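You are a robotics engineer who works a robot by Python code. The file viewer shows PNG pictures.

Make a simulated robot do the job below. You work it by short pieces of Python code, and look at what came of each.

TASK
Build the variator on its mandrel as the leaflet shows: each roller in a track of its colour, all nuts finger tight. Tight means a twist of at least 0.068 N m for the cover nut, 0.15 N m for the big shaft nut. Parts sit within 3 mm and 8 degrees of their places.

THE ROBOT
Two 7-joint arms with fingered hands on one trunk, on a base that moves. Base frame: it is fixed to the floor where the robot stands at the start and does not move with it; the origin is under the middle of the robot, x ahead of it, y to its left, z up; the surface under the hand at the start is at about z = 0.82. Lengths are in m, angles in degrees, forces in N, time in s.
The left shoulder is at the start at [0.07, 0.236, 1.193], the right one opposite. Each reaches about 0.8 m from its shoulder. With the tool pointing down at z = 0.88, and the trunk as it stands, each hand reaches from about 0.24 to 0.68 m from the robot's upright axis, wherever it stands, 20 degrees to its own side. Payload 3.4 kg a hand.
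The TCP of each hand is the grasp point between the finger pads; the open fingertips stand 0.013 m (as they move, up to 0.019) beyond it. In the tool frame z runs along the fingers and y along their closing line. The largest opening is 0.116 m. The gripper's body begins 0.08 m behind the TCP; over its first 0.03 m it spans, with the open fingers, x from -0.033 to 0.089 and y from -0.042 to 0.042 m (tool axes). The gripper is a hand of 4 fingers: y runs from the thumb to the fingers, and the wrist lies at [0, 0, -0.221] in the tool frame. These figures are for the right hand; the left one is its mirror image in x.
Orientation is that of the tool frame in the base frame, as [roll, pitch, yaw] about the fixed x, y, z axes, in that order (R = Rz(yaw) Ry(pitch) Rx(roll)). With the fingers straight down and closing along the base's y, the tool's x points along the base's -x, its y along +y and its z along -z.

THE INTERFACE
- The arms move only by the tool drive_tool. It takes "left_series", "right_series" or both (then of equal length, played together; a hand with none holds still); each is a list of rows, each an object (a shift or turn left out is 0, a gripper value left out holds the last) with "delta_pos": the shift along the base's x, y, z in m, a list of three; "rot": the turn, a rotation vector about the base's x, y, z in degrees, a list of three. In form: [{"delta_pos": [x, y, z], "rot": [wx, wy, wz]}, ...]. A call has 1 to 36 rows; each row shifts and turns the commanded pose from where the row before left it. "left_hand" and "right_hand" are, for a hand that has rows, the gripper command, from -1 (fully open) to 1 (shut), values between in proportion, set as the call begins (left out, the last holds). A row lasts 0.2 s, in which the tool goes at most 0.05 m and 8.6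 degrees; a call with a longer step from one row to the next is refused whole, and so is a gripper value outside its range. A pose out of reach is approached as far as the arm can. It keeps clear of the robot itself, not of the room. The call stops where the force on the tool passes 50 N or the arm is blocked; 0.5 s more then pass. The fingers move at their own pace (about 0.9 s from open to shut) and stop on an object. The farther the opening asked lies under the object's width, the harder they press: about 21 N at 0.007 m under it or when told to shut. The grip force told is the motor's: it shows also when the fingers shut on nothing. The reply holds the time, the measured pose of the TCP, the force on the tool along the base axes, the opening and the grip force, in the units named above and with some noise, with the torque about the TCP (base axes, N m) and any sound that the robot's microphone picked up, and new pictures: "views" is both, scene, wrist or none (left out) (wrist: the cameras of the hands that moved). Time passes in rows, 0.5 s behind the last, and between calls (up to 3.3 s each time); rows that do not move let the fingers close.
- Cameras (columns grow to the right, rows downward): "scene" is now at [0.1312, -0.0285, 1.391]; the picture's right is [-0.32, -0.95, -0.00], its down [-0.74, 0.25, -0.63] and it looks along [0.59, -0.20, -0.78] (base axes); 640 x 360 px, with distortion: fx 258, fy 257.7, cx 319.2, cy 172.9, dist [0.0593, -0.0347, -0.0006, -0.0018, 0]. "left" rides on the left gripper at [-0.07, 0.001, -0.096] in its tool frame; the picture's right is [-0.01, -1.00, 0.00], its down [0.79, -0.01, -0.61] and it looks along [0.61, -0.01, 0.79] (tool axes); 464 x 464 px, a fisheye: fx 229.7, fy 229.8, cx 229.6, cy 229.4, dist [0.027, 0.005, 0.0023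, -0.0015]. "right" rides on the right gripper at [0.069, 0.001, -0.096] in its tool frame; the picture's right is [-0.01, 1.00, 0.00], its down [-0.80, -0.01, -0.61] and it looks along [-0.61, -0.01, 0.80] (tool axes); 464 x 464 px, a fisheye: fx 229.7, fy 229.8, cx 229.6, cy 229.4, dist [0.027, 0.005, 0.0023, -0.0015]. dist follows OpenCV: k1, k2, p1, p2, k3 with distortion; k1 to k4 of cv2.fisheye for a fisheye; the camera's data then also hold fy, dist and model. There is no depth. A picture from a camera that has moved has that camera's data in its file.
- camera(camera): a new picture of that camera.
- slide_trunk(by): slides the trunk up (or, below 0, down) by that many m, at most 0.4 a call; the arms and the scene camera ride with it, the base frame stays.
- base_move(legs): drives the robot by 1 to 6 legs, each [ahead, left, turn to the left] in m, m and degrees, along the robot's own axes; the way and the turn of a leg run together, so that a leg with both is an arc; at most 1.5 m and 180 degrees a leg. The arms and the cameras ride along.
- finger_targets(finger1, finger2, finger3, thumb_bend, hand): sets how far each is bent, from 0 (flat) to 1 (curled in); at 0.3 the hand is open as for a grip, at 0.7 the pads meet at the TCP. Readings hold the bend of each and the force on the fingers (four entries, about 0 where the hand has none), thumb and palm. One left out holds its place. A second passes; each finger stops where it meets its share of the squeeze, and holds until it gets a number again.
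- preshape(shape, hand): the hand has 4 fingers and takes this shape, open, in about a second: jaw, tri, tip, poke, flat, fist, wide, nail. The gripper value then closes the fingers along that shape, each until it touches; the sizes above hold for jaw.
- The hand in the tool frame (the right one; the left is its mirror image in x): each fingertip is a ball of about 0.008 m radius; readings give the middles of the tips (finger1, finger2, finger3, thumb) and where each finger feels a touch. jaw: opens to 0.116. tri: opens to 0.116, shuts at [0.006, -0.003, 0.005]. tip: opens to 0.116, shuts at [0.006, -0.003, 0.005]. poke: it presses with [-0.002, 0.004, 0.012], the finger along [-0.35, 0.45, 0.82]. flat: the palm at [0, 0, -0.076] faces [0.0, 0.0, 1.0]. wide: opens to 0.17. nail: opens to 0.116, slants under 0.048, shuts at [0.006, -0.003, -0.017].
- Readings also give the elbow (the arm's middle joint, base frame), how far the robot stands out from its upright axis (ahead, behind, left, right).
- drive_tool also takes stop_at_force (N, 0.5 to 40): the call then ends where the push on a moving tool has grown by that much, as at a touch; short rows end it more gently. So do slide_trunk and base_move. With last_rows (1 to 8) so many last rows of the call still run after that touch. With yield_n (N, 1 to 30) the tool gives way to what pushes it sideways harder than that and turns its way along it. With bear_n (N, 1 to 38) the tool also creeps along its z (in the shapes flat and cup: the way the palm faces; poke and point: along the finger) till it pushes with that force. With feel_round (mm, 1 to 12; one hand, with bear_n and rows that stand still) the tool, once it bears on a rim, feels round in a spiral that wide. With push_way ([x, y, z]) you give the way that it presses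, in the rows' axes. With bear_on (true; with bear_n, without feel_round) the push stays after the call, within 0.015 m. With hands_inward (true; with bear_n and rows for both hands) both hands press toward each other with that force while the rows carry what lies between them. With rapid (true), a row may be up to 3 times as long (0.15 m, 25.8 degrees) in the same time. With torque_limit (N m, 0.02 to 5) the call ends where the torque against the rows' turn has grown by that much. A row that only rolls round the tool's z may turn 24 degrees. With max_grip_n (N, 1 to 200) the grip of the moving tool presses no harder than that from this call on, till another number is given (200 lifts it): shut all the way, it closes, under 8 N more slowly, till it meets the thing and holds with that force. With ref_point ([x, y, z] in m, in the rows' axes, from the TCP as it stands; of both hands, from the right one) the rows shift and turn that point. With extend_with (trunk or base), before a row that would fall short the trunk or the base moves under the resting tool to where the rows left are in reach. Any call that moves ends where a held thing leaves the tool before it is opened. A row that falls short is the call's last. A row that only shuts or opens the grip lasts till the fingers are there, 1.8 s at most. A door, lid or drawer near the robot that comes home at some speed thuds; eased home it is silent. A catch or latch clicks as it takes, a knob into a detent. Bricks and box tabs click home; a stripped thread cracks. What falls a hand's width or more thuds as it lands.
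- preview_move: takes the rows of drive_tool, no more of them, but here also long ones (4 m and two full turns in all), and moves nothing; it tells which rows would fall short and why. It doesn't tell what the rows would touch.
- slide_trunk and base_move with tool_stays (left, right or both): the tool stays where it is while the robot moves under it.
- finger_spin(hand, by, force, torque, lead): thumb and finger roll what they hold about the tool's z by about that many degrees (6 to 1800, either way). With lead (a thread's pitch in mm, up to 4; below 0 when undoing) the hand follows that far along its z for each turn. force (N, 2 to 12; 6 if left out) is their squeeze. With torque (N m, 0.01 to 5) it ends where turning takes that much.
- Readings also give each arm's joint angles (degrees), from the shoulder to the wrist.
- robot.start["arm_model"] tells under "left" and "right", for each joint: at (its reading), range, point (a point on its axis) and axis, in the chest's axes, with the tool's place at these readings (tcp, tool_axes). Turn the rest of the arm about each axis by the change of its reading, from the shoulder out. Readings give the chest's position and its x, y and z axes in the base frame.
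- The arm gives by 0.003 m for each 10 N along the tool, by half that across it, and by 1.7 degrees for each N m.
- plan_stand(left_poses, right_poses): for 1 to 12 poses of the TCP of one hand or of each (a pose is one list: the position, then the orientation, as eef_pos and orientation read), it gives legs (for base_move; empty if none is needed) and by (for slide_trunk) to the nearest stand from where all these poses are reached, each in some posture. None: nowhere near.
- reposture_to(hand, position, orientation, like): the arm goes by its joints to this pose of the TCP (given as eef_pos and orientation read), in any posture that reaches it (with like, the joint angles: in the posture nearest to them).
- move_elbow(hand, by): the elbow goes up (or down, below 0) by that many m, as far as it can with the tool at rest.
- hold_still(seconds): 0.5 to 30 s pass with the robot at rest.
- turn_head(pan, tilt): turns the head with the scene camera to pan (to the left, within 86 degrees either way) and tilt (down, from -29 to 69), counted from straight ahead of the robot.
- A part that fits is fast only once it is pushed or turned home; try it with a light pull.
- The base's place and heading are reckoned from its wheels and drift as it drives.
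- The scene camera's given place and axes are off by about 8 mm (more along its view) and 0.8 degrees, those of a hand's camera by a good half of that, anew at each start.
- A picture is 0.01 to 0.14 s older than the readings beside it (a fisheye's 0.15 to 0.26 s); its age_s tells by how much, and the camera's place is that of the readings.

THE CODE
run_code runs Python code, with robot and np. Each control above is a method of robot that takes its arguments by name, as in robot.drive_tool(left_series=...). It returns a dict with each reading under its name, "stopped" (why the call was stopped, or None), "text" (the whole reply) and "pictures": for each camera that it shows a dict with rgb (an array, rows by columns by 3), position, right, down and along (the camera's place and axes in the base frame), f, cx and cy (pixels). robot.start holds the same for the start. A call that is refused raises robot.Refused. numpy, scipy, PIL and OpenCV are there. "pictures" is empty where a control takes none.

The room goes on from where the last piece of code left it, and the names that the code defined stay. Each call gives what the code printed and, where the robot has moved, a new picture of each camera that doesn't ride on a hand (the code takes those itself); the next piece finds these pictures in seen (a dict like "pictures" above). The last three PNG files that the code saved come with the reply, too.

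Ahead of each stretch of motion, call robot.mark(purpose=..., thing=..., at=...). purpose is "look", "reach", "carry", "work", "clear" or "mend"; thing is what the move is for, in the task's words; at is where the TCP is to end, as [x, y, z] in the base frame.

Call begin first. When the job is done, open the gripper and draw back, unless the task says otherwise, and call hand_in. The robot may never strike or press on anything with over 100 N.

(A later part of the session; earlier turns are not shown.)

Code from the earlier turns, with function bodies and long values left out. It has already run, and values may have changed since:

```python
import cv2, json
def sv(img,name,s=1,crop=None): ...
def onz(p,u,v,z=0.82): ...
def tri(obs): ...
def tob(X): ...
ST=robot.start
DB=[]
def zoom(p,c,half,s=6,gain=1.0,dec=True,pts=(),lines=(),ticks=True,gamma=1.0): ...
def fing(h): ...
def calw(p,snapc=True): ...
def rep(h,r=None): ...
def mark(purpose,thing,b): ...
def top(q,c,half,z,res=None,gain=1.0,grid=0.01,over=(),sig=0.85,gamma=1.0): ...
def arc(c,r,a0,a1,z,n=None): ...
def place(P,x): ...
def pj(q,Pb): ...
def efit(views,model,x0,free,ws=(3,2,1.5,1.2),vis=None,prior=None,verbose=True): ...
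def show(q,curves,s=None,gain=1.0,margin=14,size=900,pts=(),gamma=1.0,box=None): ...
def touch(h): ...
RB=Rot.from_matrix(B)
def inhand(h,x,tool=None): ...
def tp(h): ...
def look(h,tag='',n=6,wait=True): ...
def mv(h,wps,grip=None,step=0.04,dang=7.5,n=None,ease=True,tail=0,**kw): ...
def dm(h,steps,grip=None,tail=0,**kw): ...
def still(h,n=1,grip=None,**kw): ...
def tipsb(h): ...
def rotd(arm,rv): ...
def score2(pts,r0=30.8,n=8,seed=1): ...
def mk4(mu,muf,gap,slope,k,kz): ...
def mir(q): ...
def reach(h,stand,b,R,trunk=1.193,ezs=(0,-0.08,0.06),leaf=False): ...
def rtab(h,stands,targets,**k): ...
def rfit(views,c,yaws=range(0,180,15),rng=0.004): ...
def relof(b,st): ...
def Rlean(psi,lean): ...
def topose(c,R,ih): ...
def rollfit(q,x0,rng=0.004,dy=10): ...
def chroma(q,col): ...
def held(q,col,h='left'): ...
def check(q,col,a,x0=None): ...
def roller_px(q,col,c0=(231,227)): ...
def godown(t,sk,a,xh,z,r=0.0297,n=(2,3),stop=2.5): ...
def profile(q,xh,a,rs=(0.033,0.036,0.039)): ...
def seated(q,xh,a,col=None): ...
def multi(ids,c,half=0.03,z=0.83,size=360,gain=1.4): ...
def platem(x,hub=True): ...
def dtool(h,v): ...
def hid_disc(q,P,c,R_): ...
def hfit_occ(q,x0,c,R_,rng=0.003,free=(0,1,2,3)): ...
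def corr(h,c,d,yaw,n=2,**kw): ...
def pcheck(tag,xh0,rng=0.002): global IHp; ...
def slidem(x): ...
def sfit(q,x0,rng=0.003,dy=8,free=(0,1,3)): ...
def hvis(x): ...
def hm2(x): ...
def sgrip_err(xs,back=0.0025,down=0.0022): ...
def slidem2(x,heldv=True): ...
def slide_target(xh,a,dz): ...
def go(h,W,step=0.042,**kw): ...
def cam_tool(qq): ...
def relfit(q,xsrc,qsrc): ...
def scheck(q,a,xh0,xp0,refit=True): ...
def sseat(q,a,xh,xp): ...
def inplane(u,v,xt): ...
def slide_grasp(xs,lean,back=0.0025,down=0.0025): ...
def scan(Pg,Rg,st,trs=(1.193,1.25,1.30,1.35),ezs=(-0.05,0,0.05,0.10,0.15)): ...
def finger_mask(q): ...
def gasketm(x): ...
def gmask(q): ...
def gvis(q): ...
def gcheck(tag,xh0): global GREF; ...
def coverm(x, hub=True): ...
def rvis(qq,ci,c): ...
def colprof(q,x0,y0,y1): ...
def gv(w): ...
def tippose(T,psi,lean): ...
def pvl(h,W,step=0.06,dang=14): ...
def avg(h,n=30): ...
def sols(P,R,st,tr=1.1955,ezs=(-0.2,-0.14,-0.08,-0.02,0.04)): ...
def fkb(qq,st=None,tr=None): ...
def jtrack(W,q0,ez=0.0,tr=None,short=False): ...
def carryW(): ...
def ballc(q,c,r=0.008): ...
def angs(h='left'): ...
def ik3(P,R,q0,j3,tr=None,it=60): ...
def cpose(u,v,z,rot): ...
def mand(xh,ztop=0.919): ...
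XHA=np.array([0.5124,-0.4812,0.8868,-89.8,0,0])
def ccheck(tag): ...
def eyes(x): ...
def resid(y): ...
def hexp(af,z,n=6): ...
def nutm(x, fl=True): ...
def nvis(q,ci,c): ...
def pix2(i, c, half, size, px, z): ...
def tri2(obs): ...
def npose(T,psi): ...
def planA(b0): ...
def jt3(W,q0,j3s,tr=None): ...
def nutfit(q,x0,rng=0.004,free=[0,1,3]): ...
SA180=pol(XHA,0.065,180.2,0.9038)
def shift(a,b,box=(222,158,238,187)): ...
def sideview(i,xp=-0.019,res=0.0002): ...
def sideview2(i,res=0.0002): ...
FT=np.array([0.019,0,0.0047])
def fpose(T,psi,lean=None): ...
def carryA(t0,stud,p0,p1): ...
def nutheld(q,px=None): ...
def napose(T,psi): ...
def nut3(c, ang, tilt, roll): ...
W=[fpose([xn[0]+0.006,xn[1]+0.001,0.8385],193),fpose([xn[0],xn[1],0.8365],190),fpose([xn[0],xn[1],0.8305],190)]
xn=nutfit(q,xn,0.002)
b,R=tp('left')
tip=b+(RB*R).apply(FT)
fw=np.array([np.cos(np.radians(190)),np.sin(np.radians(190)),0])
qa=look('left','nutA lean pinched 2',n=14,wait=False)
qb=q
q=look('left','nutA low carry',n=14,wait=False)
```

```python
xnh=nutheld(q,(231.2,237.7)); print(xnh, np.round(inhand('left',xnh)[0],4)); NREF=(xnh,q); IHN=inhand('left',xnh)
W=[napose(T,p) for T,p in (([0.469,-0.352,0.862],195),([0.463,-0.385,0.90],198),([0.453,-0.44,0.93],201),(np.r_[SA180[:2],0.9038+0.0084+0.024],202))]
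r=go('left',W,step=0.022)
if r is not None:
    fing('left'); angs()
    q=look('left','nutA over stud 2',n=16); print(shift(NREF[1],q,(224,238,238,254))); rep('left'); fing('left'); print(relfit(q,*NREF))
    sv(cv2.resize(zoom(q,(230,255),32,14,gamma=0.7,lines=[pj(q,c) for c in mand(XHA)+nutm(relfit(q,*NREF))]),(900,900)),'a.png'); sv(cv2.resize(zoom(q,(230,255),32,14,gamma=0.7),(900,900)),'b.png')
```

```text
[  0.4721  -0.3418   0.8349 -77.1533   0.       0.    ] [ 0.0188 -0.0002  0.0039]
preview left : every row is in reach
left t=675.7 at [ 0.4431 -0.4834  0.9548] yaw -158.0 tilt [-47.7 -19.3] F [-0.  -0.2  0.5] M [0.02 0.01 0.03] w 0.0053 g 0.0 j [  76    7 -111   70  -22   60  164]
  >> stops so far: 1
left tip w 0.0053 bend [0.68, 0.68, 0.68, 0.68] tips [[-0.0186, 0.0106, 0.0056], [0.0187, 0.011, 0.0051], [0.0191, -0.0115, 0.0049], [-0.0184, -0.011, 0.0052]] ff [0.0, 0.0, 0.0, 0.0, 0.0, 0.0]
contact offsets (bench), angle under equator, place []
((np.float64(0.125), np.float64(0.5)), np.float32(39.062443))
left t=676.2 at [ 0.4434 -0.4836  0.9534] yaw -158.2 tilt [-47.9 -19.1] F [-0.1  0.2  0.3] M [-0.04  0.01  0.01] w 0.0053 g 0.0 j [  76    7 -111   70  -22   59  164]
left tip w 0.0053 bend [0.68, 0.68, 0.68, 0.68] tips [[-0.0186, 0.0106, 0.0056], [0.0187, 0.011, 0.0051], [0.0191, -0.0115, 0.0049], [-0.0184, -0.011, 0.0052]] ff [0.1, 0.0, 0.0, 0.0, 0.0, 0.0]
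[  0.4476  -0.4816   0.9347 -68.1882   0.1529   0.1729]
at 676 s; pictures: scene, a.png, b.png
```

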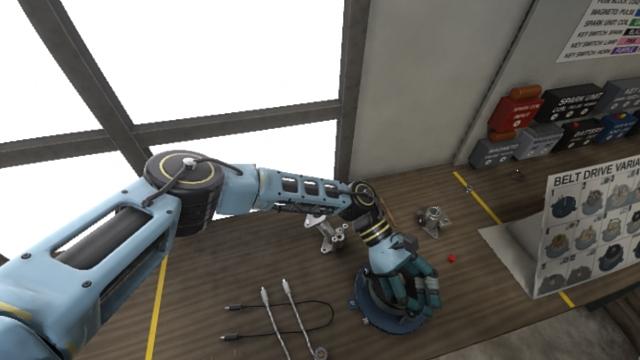

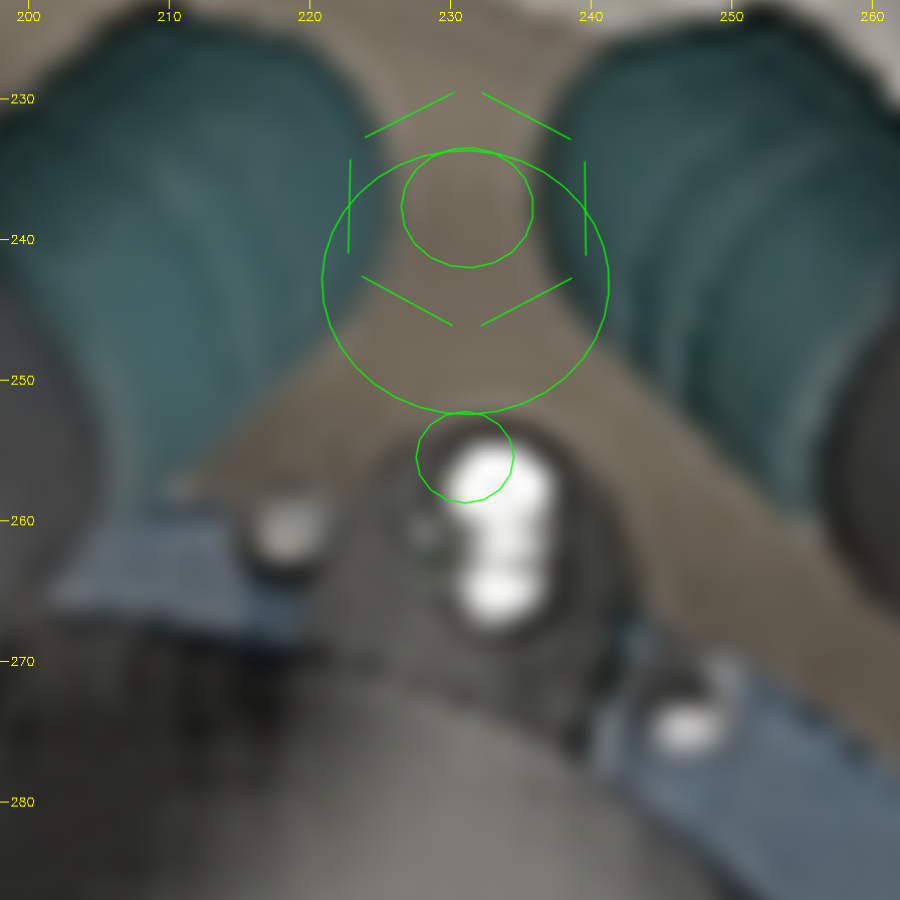

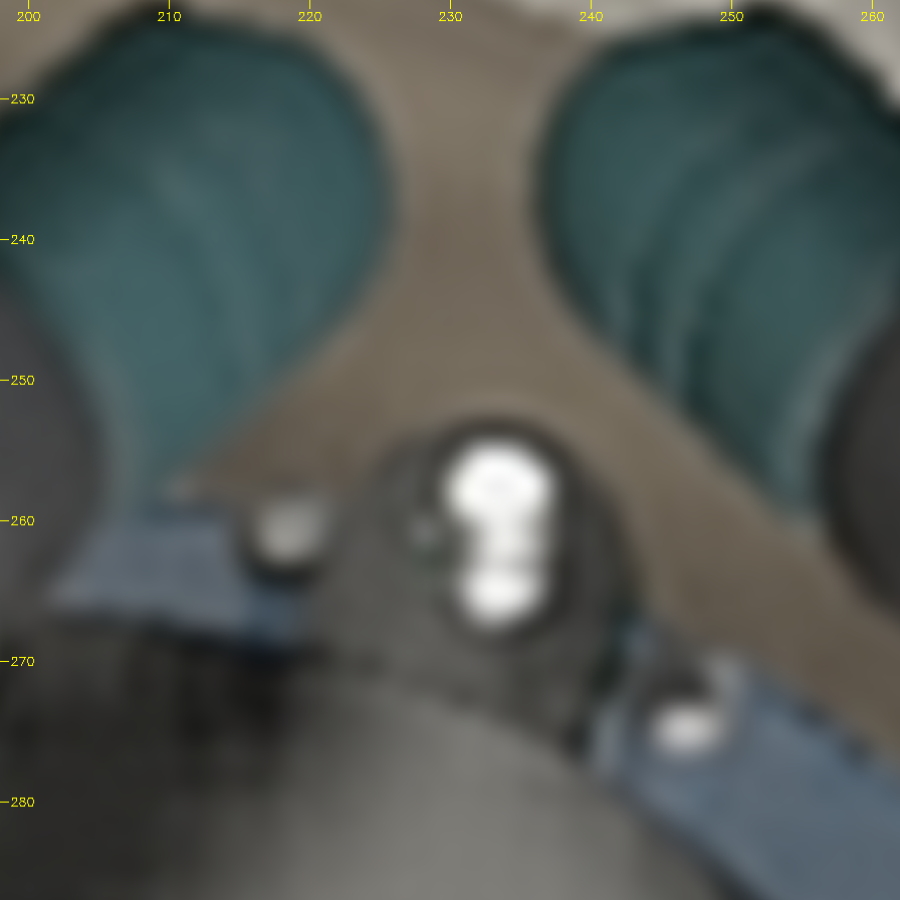

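```python
s=look('scene','nutA dropped 3',n=20,wait=False)
sv(zoom(s,(365,318),(50,38),11,gamma=0.85),'a.png')
s0=[p for p in DB if p['tag']=='cover alone'][0]
sv(np.hstack([cv2.resize(zoom(p,(365,318),18,16,gamma=0.85),(576,576)) for p in (calw(s0) if False else s0,s)]),'b.png')
print(tob(onz(s,364,321,0.826)),tob(onz(s,364,321,0.836)))
sv(cv2.resize(zoom(q,(260,280),75,6,gamma=0.7),(900,900)),'c.png')
```

```text
[ 0.4723 -0.3986  0.826 ] [ 0.4702 -0.3964  0.836 ]
at 676 s; pictures: a.png, b.png, c.png
```

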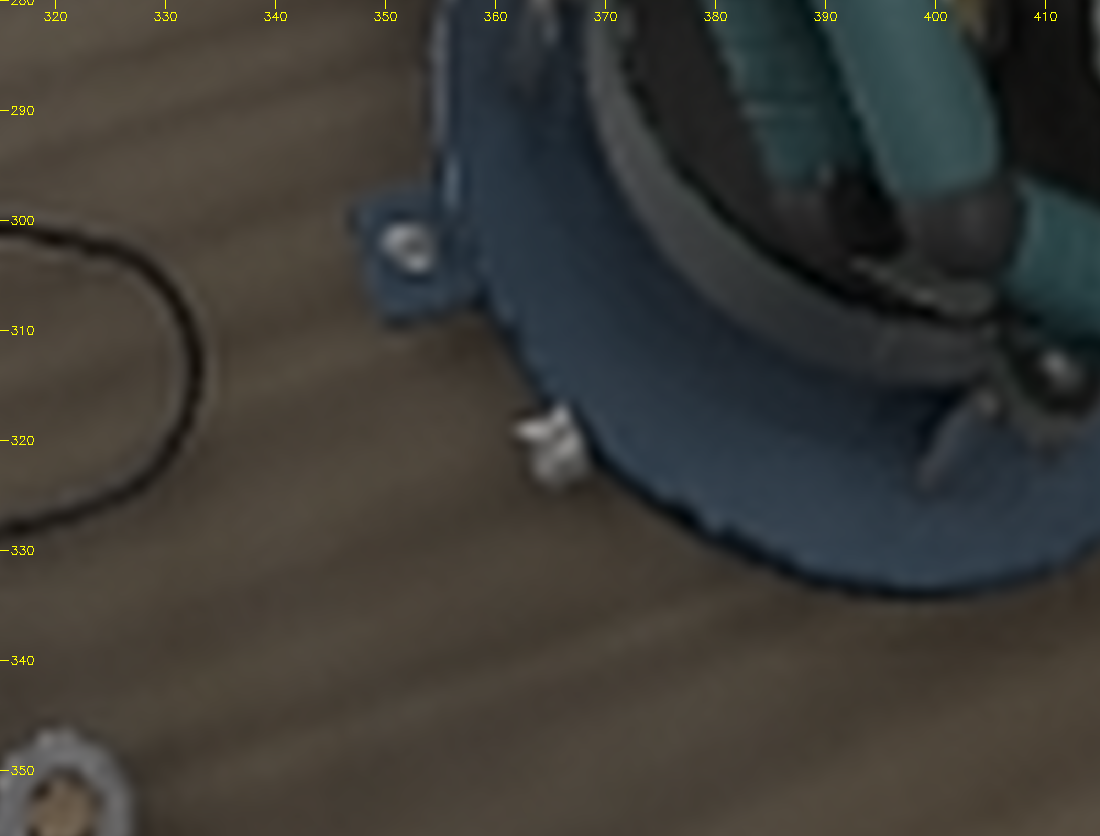

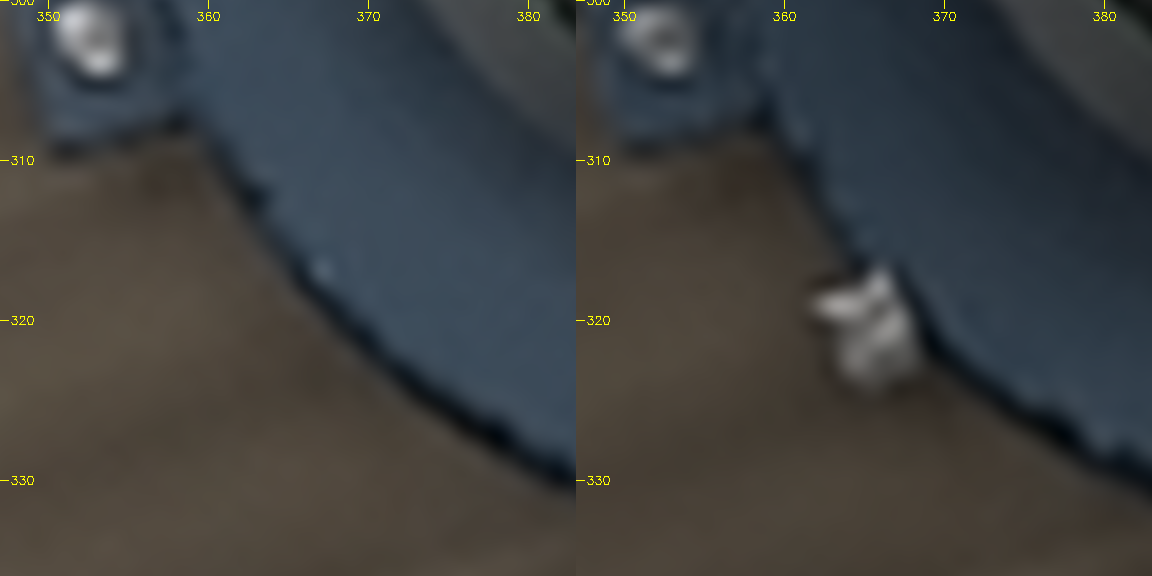

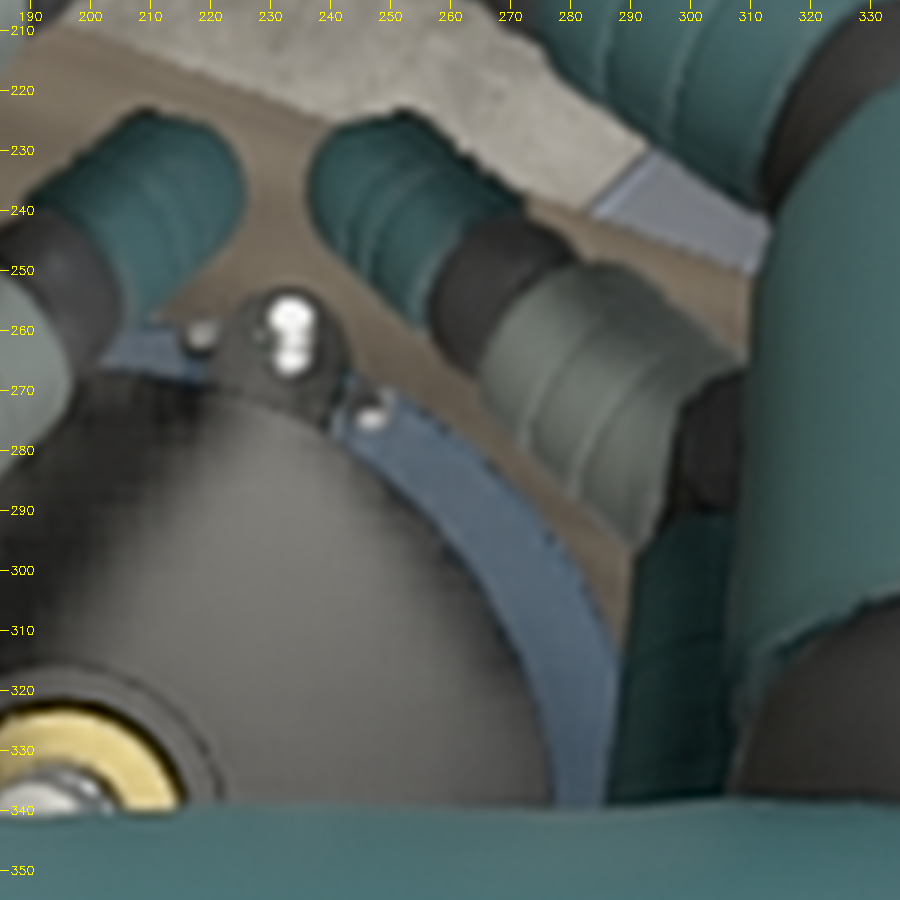

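```python
def upose(T,psi,lean=0): R=Rlean(psi,lean); return topose(T,R,FT),R
mark('mend','cover nut',upose([0.470,-0.401,0.830],117)[0])
W=[upose([0.452,-0.455,0.945],184,-50),upose([0.458,-0.42,0.94],158,-30),upose([0.464,-0.40,0.915],132,-11),upose([0.467,-0.396,0.875],117,0)]
jt3(W,ST['left_joint angles'],[-111,-115])
r=go('left',W,step=0.04,dang=8.0,grip=gv(0.022))
if r is not None:
    q=look('left','nutA foot hover',n=16); rep('left'); fing('left')
    sv(cv2.resize(zoom(q,(232,215),70,7,gamma=0.75),(900,900)),'a.png'); sv(top(q,[0.470,-0.401],0.02,0.8256,grid=0.005,gamma=0.8),'b.png')
```

```text
[83, 2, -111, 68, -35, 71, 166] m 6 e 0.000 tcp [ 0.443 -0.456  0.963] wrist [ 0.613 -0.444  1.105] elb [ 0.6  -0.16  1.22]
[91, -1, -112, 80, -54, 75, 163] m 9 e 0.000 tcp [ 0.445 -0.415  0.954] wrist [ 0.548 -0.456  1.145] elb [ 0.59 -0.18  1.26]
[92, 1, -114, 97, -79, 70, 159] m 13 e 0.000 tcp [ 0.452 -0.387  0.923] wrist [ 0.48  -0.418  1.141] elb [ 0.6  -0.16  1.26]
[85, 6, -115, 105, -102, 67, 155] m 17 e 0.000 tcp [ 0.458 -0.379  0.88 ] wrist [ 0.458 -0.379  1.101] elb [ 0.61 -0.14  1.23]
preview left : every row is in reach
left t=679.9 at [ 0.4584 -0.3791  0.8797] yaw 117.0 tilt [ 0. -0.] F [0.1 0.4 0. ] M [ 0.02  0.01 -0.02] w 0.0219 g 0.2 j [ 107   -9 -132  106  -83   43  158]
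  >> stops so far: 1
left t=680.4 at [ 0.4575 -0.3794  0.8803] yaw 116.9 tilt [-0.1 -0.1] F [ 0.3 -0.   0. ] M [0.01 0.   0.  ] w 0.0219 g 0.0 j [ 107   -9 -132  106  -83   43  158]
left tip w 0.0219 bend [0.63, 0.63, 0.63, 0.62] tips [[-0.0187, 0.0193, 0.0049], [0.019, 0.0189, 0.0046], [0.0194, -0.0191, 0.0057], [-0.019, -0.0186, 0.0046]] ff [0.0, 0.0, 0.0, 0.0, 0.0, 0.0]
at 680 s; pictures: scene, a.png, b.png
```

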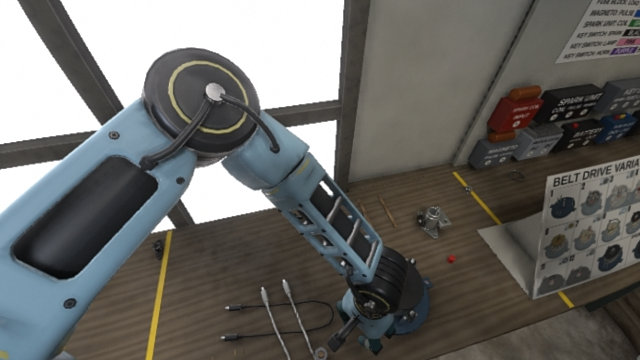

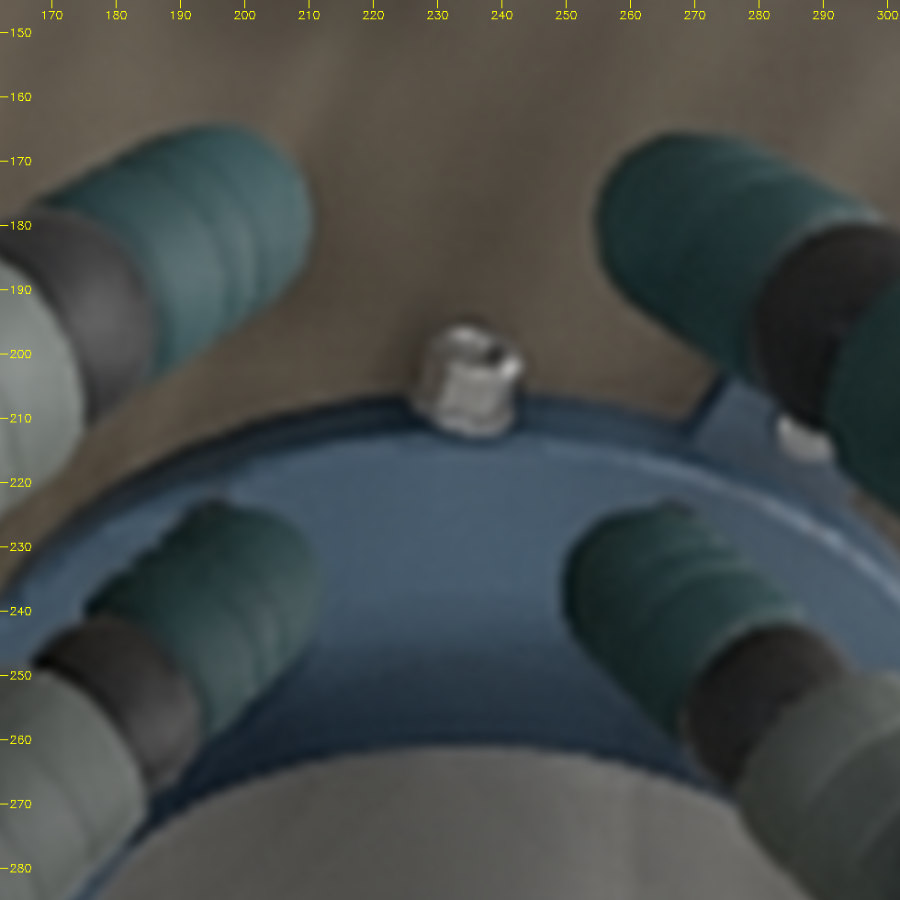

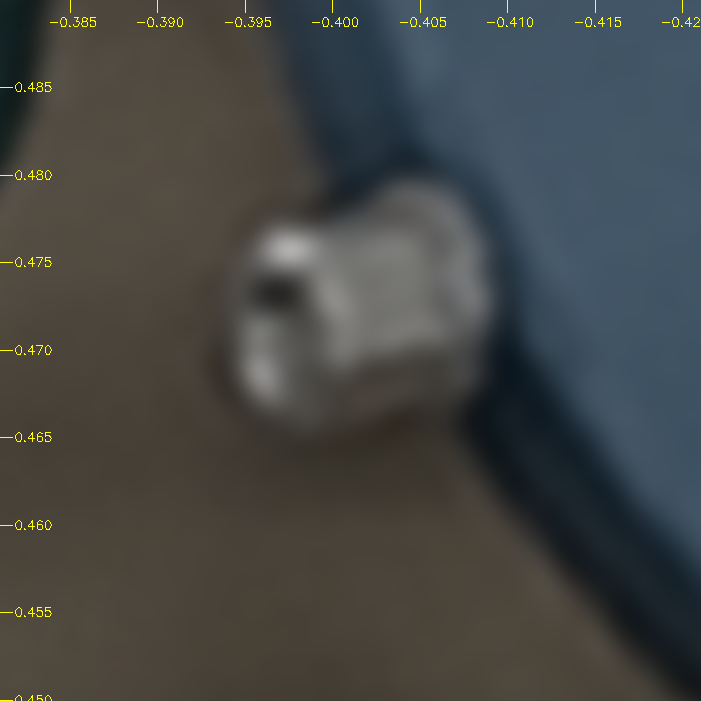

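```python
ims=[cv2.resize(zoom(q,(234.5,204),13,20,gamma=0.8),(480,480))]
for c,ang in (([0.4725,-0.4045,0.8256],282),([0.4712,-0.3970,0.8256],102)):
    L=nut3(np.array(c),ang,0,0); ims.append(cv2.resize(zoom(q,(234.5,204),13,20,gamma=0.8,lines=[pj(q,l) for l in L]),(480,480)))
ims2=[cv2.resize(zoom(s,(365,320.5),7,30,gamma=0.8),(480,480))]
for c,ang in (([0.4725,-0.4045,0.8256],282),([0.4712,-0.3970,0.8256],102)):
    L=nut3(np.array(c),ang,0,0); ims2.append(cv2.resize(zoom(s,(365,320.5),7,30,gamma=0.8,lines=[pj(s,l) for l in L]),(480,480)))
sv(np.vstack([np.hstack(ims),np.hstack(ims2)]),'a.png')
a=tob(onz(q,222,207.7,0.8206)); print('foot bottom',a,np.hypot(*(a-XHA[:3])[:2]))
for z in (0.826,0.828,0.830,0.832): a=tob(onz(q,222,214,z)); print(z,np.hypot(*(a-XHA[:3])[:2]))
```

```text
foot bottom [ 0.4658 -0.412   0.8206] 0.08339973213560976
0.826 0.08072959097081259
0.828 0.08204264282883372
0.83 0.08335642570715866
0.832 0.08467090557750719
at 680 s; pictures: a.png
```

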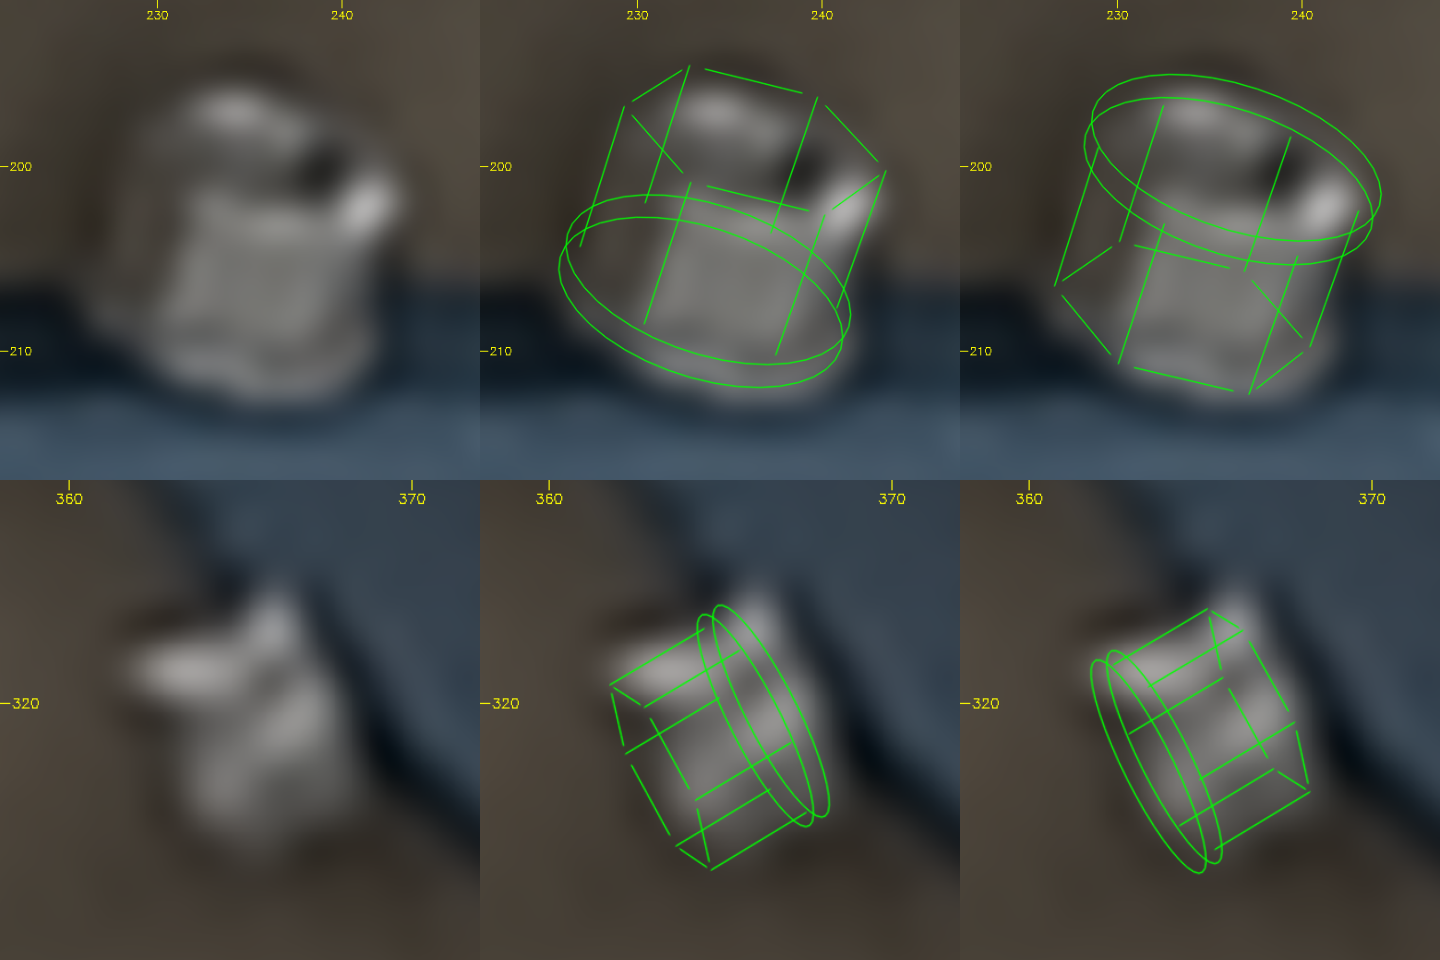

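```python
ids={p['tag']:p['id'] for p in DB}
qh=DB[ids['nutA side hover']]
def washm(x):
    ro,ri,rp,zp=x[6:10]
    return [place(P,x) for P in (arc((0,0),ro,0,360,0,48),arc((0,0),rp,0,360,zp,28))]
vs=[qh,calw(DB[72]),calw(DB[90])]
print(tri([(qh,272,209.5),(calw(DB[72]),*pj(calw(DB[72]),np.array([0.4403,-0.2893,0.83]))[0])]))
for p in DB[-40:]:
    if p['cam']=='left':
        a=pj(p,np.array([0.44,-0.291,0.833]))[0]; print(p['id'],p['tag'],np.round(a),np.round(tob(p['position']),3))
sv(np.hstack([cv2.resize(zoom(p,pj(p,np.array([0.44,-0.291,0.833]))[0],24,12,gamma=0.75),(480,480)) for p in (qh,q,calw(DB[72]))]),'a.png')
```

```text
(array([ 0.3502, -0.3873,  0.8336]), [array([-6.257 ,  4.1877]), array([ 4.4061, -6.0595])])
233 cover released [402. 359.] [ 0.551 -0.423  1.04 ]
235 nutA hover [209. 351.] [0.467 0.232 1.051]
237 nutA low [150. 382.] [0.461 0.227 0.956]
238 nutA down [147. 393.] [0.459 0.229 0.931]
239 nutA pinched [147. 393.] [0.459 0.228 0.931]
240 nutA lifted [148. 387.] [0.459 0.228 0.943]
241 nutA again [148. 387.] [0.459 0.228 0.943]
242 nutA pinched 2 [149. 391.] [0.456 0.229 0.93 ]
243 nutA lifted 2 [149. 388.] [0.457 0.23  0.936]
244 nutA lifted 3 [149. 388.] [0.457 0.23  0.936]
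245 nutA over stud [162. 376.] [0.499 0.216 0.971]
246 nutA nail hover [172. 393.] [0.482 0.234 0.941]
247 nutA lean hover [-76. 254.] [0.541 0.176 0.99 ]
248 nutA lean down [-94. 245.] [0.54  0.174 0.952]
249 nutA lean pinched [-94. 245.] [0.54  0.174 0.953]
250 nutA lean lifted [-91. 247.] [0.54  0.174 0.959]
251 nutA over stud [374. 363.] [ 0.493 -0.444  1.063]
253 nutA side hover [259. 216.] [ 0.53  -0.285  0.983]
254 nutA side low [257. 197.] [ 0.528 -0.283  0.957]
255 nutA tipped? [245. 192.] [ 0.526 -0.275  0.953]
256 nutA side 2 [264. 203.] [ 0.533 -0.288  0.969]
257 nutA rim [282. 200.] [ 0.537 -0.3    0.965]
258 nutA rim 2 [282. 198.] [ 0.538 -0.3    0.964]
259 nutA rim 3 [281. 198.] [ 0.537 -0.299  0.963]
261 nutA rim 4 [282. 196.] [ 0.538 -0.299  0.962]
262 nutA tipped 2 [252. 186.] [ 0.535 -0.277  0.958]
263 nutA shoved [250. 193.] [ 0.528 -0.278  0.956]
264 nutA cable back [249. 185.] [ 0.538 -0.275  0.961]
265 nutA lean down 2 [247. 201.] [ 0.521 -0.287  0.952]
266 nutA lean pinched 2 [247. 199.] [ 0.523 -0.286  0.953]
267 nutA lean lifted 2 [249. 204.] [ 0.523 -0.288  0.958]
268 nutA low carry [303. 220.] [ 0.52  -0.32   0.958]
269 nutA over stud 2 [386. 334.] [ 0.498 -0.453  1.058]
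271 nutA foot hover [271.  67.] [ 0.423 -0.309  0.976]
at 680 s; pictures: a.png
```

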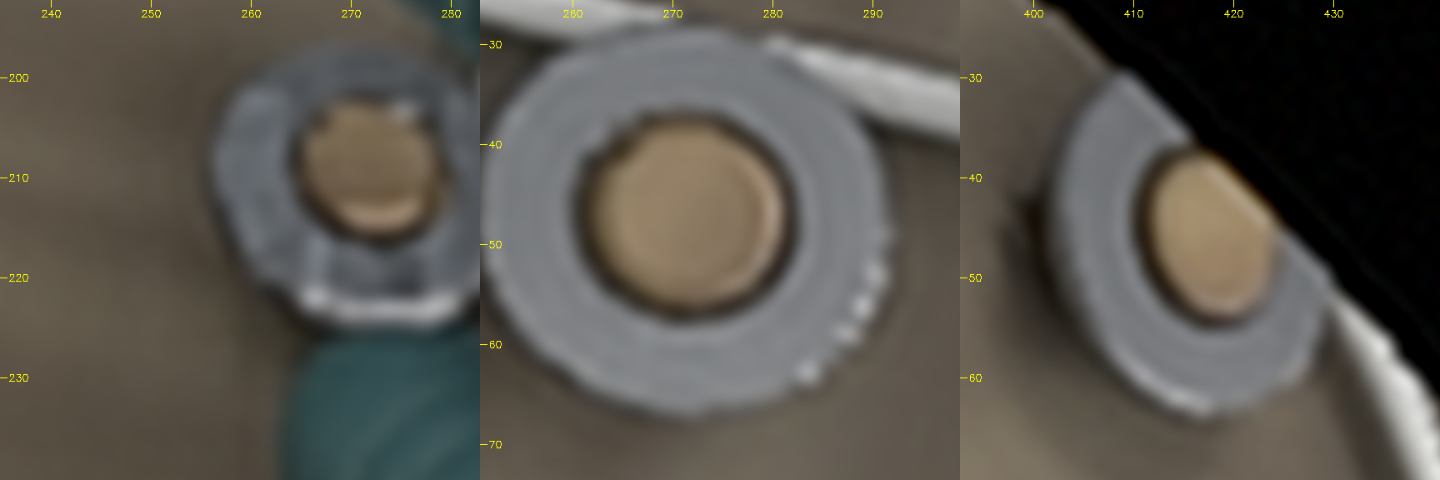

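```python
vs=[calw(DB[253]),q,calw(DB[72])]
X,res=tri([(vs[0],271.5,210.3),(vs[1],271.3,47.7),(vs[2],417.3,46.3)]); X=tob(X); print(X,np.round(res,1))
def washm(x):
    ro,ri,rp,zp=x[6:10]
    return [place(P,x) for P in (arc((0,0),ro,0,360,0,48),arc((0,0),rp,0,360,zp,28))]
xw=efit(vs[:2],washm,np.r_[X,0,0,0,0.012,0.0063,0.0055,0.002],[0,1,2,6,8,9],ws=(2,1.5,1.2)); XW=xw.copy()
sv(np.hstack([show(v,washm(xw),size=480,margin=4,gamma=0.75) for v in vs]),'a.png')
```

```text
[ 0.4392 -0.2907  0.8324] [[ 0.3 -0.6]
 [ 2.3  0.9]
 [-1.1 -1.3]]
fit [0.4379, -0.2901, 0.8291, 0.0, 0.0, 0.0, 0.0126, 0.0063, 0.0061, 0.0037] n 151 med px 0.30 sd [0.1, 0.12, 0.39, 0.09, 0.11, 0.51]
at 680 s; pictures: a.png
```

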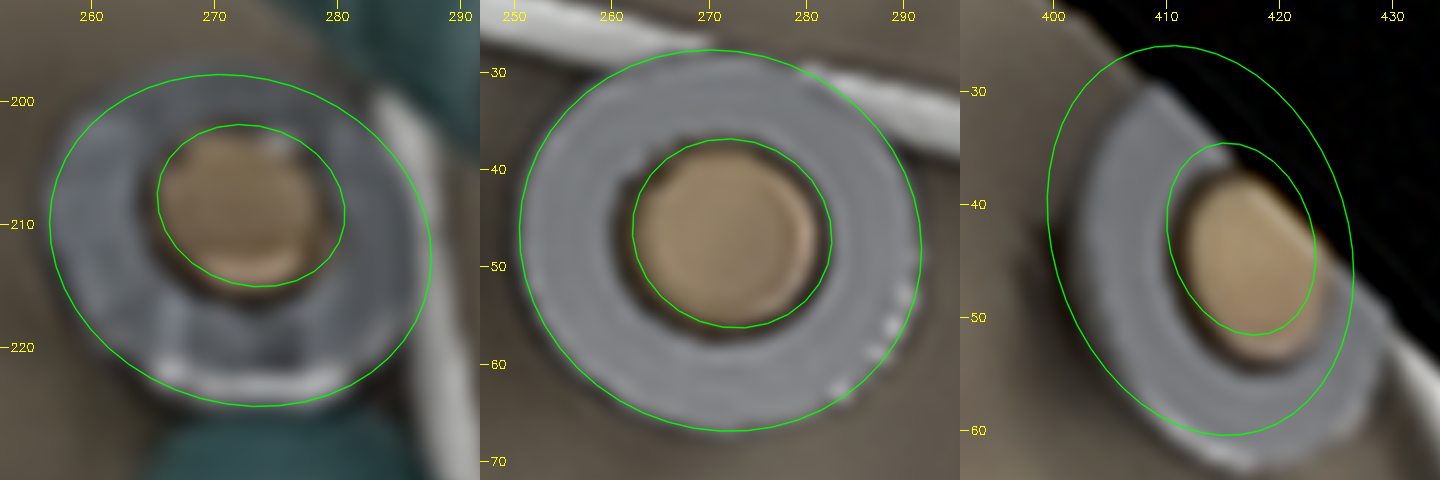

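```python
ax=np.array([np.cos(np.radians(102)),np.sin(np.radians(102)),0]); c=np.array([0.4726,-0.4050,0.8256])+ax*0.0062
r=mv('left',[upose([c[0],c[1]+0.001,0.85],109),upose([c[0],c[1],0.8385],107)],n=4,grip=gv(0.017),stop_at_force=3.0)
q=look('left','nutA foot low',n=14); rep('left'); fing('left'); print(np.round(tipsb('left'),4))
L=nut3(np.array([0.4726,-0.4050,0.8256]),282,0,0)
sv(cv2.resize(zoom(q,(232,228),36,12,gamma=0.75,lines=[pj(q,l) for l in L]),(860,860)),'a.png')
```

```text
left t=682.6 at [ 0.4658 -0.3808  0.8432] yaw 107.0 tilt [-0. -0.] F [ 0.6 -0.6 -0.9] M [-0.02 -0.01 -0.01] w 0.0165 g 0.0 j [  96   -5 -131  101  -93   48  147]
  >> stops so far: 1
left t=683.1 at [ 0.4666 -0.3804  0.8433] yaw 106.9 tilt [0.3 0.1] F [ 0.1 -0.4 -0.1] M [0.   0.03 0.01] w 0.0165 g 0.1 j [  96   -5 -131  101  -93   48  147]
left tip w 0.0165 bend [0.64, 0.64, 0.64, 0.64] tips [[-0.0191, 0.016, 0.0044], [0.0184, 0.0159, 0.0048], [0.0194, -0.0168, 0.0046], [-0.0195, -0.0169, 0.0044]] ff [0.0, 0.0, 0.0, 0.1, 0.1, 0.0]
[[ 0.4458 -0.3668  0.8388]
 [ 0.4568 -0.4026  0.8384]
 [ 0.4884 -0.3941  0.8388]
 [ 0.4772 -0.3568  0.839 ]]
at 683 s; pictures: scene, a.png
```

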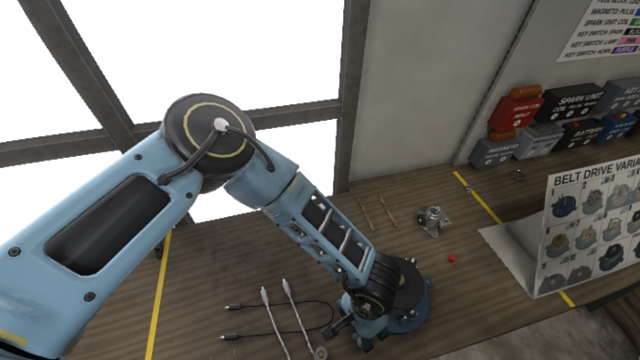

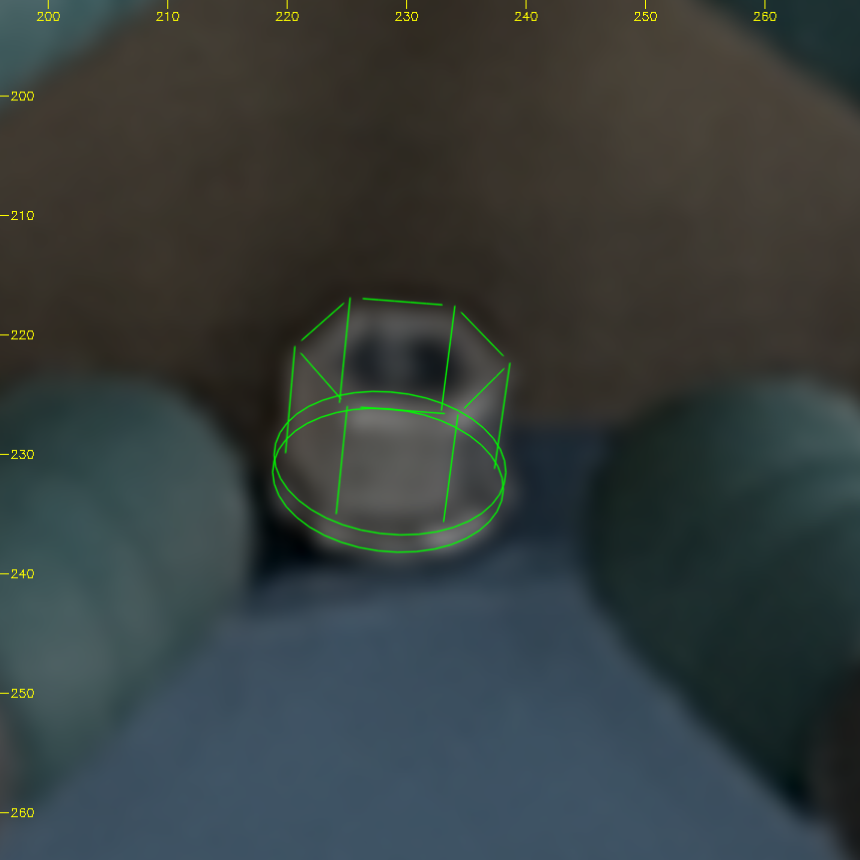

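```python
r=dm('left',[([-0.0013,-0.0005,-0.005],0,1),([0,0,-0.0032],0,2)],stop_at_force=3.0)
r=still('left',4,grip=gv(0.006)); fing('left'); touch('left'); angs()
r=dm('left',[([-0.003,0.030,0],0,6)]); fing('left'); touch('left'); angs()
q=look('left','nutA dragged',n=14,wait=False); print(np.round(tipsb('left'),4))
sv(cv2.resize(zoom(q,(232,236),45,10,gamma=0.7),(900,900)),'a.png')
```

```text
left t=684.3 at [ 0.4653 -0.3809  0.8351] yaw 106.9 tilt [0.3 0.1] F [0.2 0.8 0.1] M [ 0.03 -0.    0.02] w 0.0165 g 0.0 j [  92   -4 -130  100  -96   51  147]
  >> stops so far: 1
left t=685.5 at [ 0.4653 -0.3809  0.8351] yaw 106.9 tilt [0.3 0.1] F [0.7 0.3 0.4] M [-0.02  0.    0.  ] w 0.0049 g 0.0 j [  92   -4 -129  100  -96   51  147]
  >> stops so far: 1
left tip w 0.0049 bend [0.68, 0.67, 0.67, 0.68] tips [[-0.0181, 0.0107, 0.0049], [0.0194, 0.0128, 0.0045], [0.0184, -0.0105, 0.0049], [-0.0186, -0.0108, 0.0057]] ff [0.1, 0.3, 0.0, 0.1, 0.0, 0.0]
touch None meanF [-0.17  0.33  0.37]
contact offsets (bench), angle under equator, place []
left t=687.2 at [ 0.4623 -0.3509  0.8351] yaw 106.9 tilt [0.3 0.1] F [-0.2  0.1  0.2] M [ 0.    0.02 -0.03] w 0.0056 g 0.0 j [  89    2 -128  106 -104   54  151]
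  >> stops so far: 1
left tip w 0.0056 bend [0.68, 0.68, 0.68, 0.68] tips [[-0.0181, 0.0107, 0.0049], [0.018, 0.0114, 0.0037], [0.0187, -0.0111, 0.0038], [-0.0186, -0.0108, 0.0057]] ff [0.0, 0.1, 0.0, 0.0, 0.0, 0.0]
touch None meanF None
contact offsets (bench), angle under equator, place []
[[ 0.4465 -0.3378  0.8306]
 [ 0.4563 -0.3726  0.8318]
 [ 0.478  -0.3667  0.8319]
 [ 0.4669 -0.3311  0.83  ]]
at 687 s; pictures: scene, a.png
```

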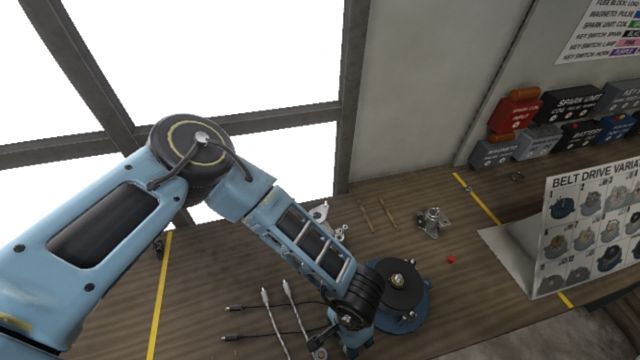

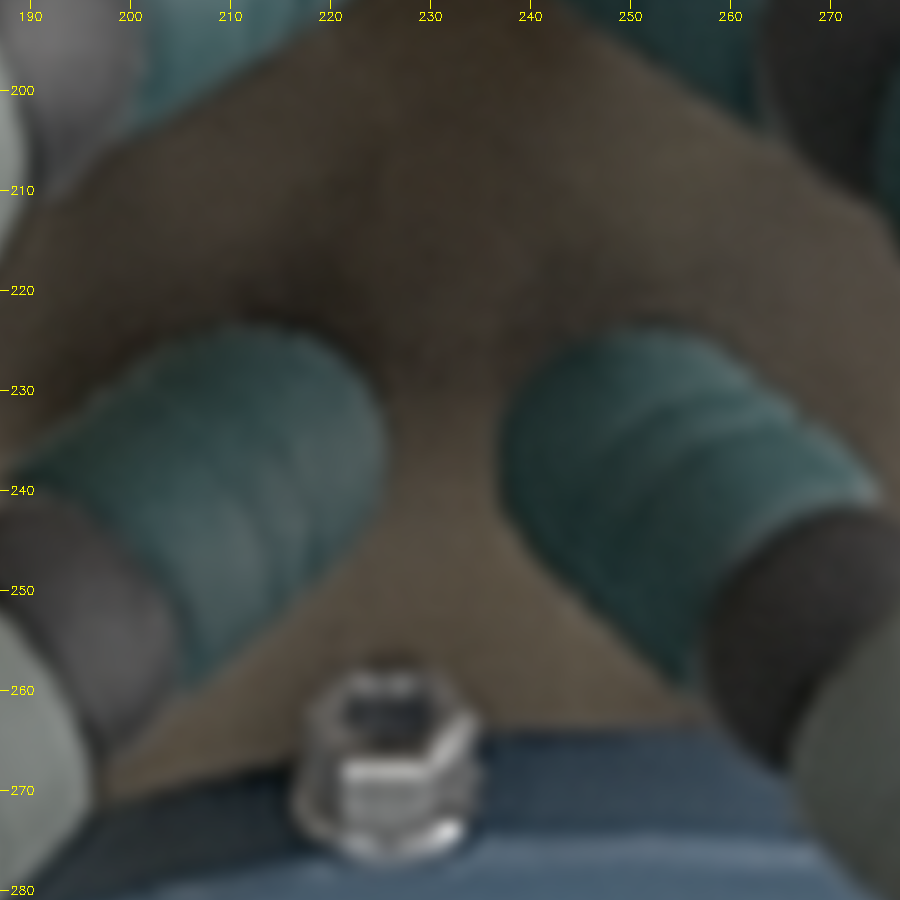

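```python
def nside(q,x0):
    f=lambda x:[l for i,l in enumerate(nut3(x[:3],x[3],0,0)) if i in(2,3,4,5,6,7)]
    return x0
ims=[]
for du,dv in ((0,0),(-0.0008,0)):
    L=nut3(np.array([0.4726+du,-0.4050+dv,0.8256]),282,0,0); ims.append(cv2.resize(zoom(q,(226,268),14,20,gamma=0.75,lines=[pj(q,l) for l in L]),(500,500)))
sv(np.hstack(ims),'a.png')
b,R=tp('left'); tip=b+(RB*R).apply(FT); d=np.array([0.4707,-0.3995,0.8302])-tip; print(d)
r=still('left',1,grip=gv(0.018))
r=dm('left',[(d*[1,1,0]+[0,0,0.0005],0,3),([0,0,d[2]-0.0005],0,1)],stop_at_force=3.0)
r=still('left',5,grip=1.0,max_grip_n=3); fing('left'); touch('left'); angs()
q=look('left','nutA foot pinched',n=14,wait=False); print(np.round(tipsb('left'),4))
sv(cv2.resize(zoom(q,(232,236),36,12,gamma=0.7),(860,860)),'b.png')
```

```text
[ 0.0032 -0.0293 -0.0007]
left t=688.0 at [ 0.4619 -0.3521  0.8356] yaw 106.9 tilt [0.3 0.1] F [-0.1  0.2 -0.4] M [0.01 0.03 0.  ] w 0.0175 g 0.0 j [  89    2 -128  106 -104   54  151]
  >> stops so far: 1
left t=689.9 at [ 0.4652 -0.3813  0.8349] yaw 106.9 tilt [0.3 0.1] F [ 0.8  0.1 -0.3] M [-0.02  0.   -0.01] w 0.0175 g 0.1 j [  87   -1 -126  100 -100   55  146]
  >> stops so far: 1
left t=691.6 at [ 0.4652 -0.3813  0.8349] yaw 106.9 tilt [0.3 0.1] F [-0.1  0.2  0.3] M [-0.03 -0.03  0.  ] w 0.0001 g 2.9 j [  87   -1 -126  100 -101   55  146]
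  >> stops so far: 1
left tip w 0.0001 bend [0.7, 0.68, 0.69, 0.7] tips [[-0.0191, 0.0065, 0.0049], [0.0192, 0.01, 0.0045], [0.0189, -0.0091, 0.0047], [-0.0187, -0.0061, 0.0042]] ff [0.1, 2.4, 2.5, 0.0, 0.0, 0.0]
touch [None, [0.0188, 0.0051, 0.0074], [0.0194, -0.0043, 0.0077], None] meanF [0.07 0.26 0.7 ]
contact offsets (bench), angle under equator, place [([4.6, 1.8, -2.9], 30.2, [0.4658, -0.4008, 0.8275]), ([-4.4, -1.9, -3.0], 32.2, [0.4749, -0.3986, 0.8272])]
[[ 0.4531 -0.3644  0.8305]
 [ 0.4609 -0.4021  0.8309]
 [ 0.4791 -0.3962  0.8308]
 [ 0.4652 -0.3611  0.8313]]
at 692 s; pictures: scene, a.png, b.png
```

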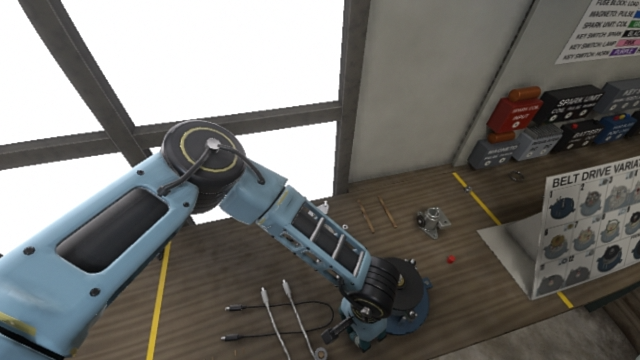

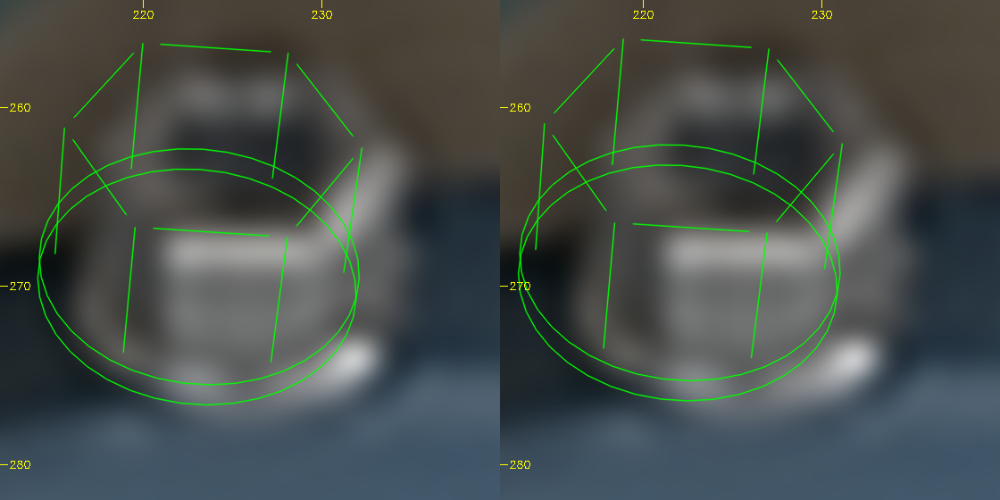

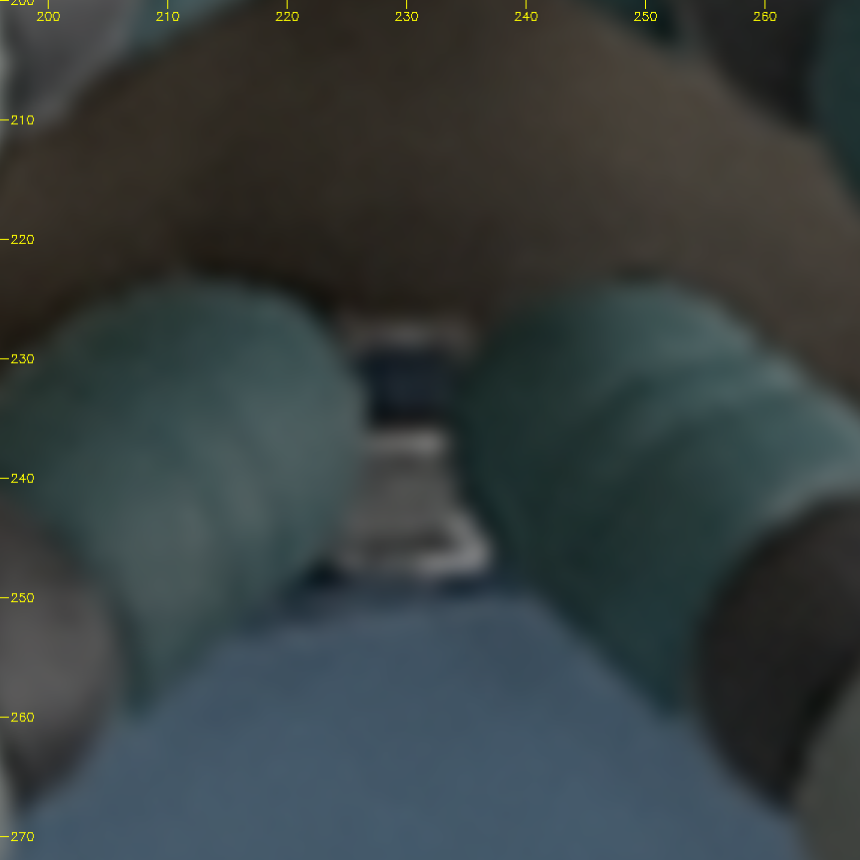

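```python
import inspect
rep('left'); fing('left'); print(tipsb('left'))
q=look('left','before drag',4,wait=False); s=look('scene','before drag',4,wait=False)
```

```text
left t=691.6 at [ 0.4648 -0.3808  0.8355] yaw 106.9 tilt [0.2 0. ] F [-0.1  0.2  0.3] M [-0.03 -0.03  0.  ] w 0.0001 g 2.9 j [  87   -1 -126  100 -101   55  146]
left tip w 0.0001 bend [0.7, 0.68, 0.69, 0.7] tips [[-0.0191, 0.0065, 0.0049], [0.0192, 0.01, 0.0045], [0.0189, -0.0091, 0.0047], [-0.0187, -0.0061, 0.0042]] ff [0.1, 2.4, 2.5, 0.0, 0.0, 0.0]
[[ 0.4531 -0.3644  0.8305]
 [ 0.4609 -0.4021  0.8309]
 [ 0.4791 -0.3962  0.8308]
 [ 0.4652 -0.3611  0.8313]]
at 692 s; pictures: none, as the robot has not moved
```

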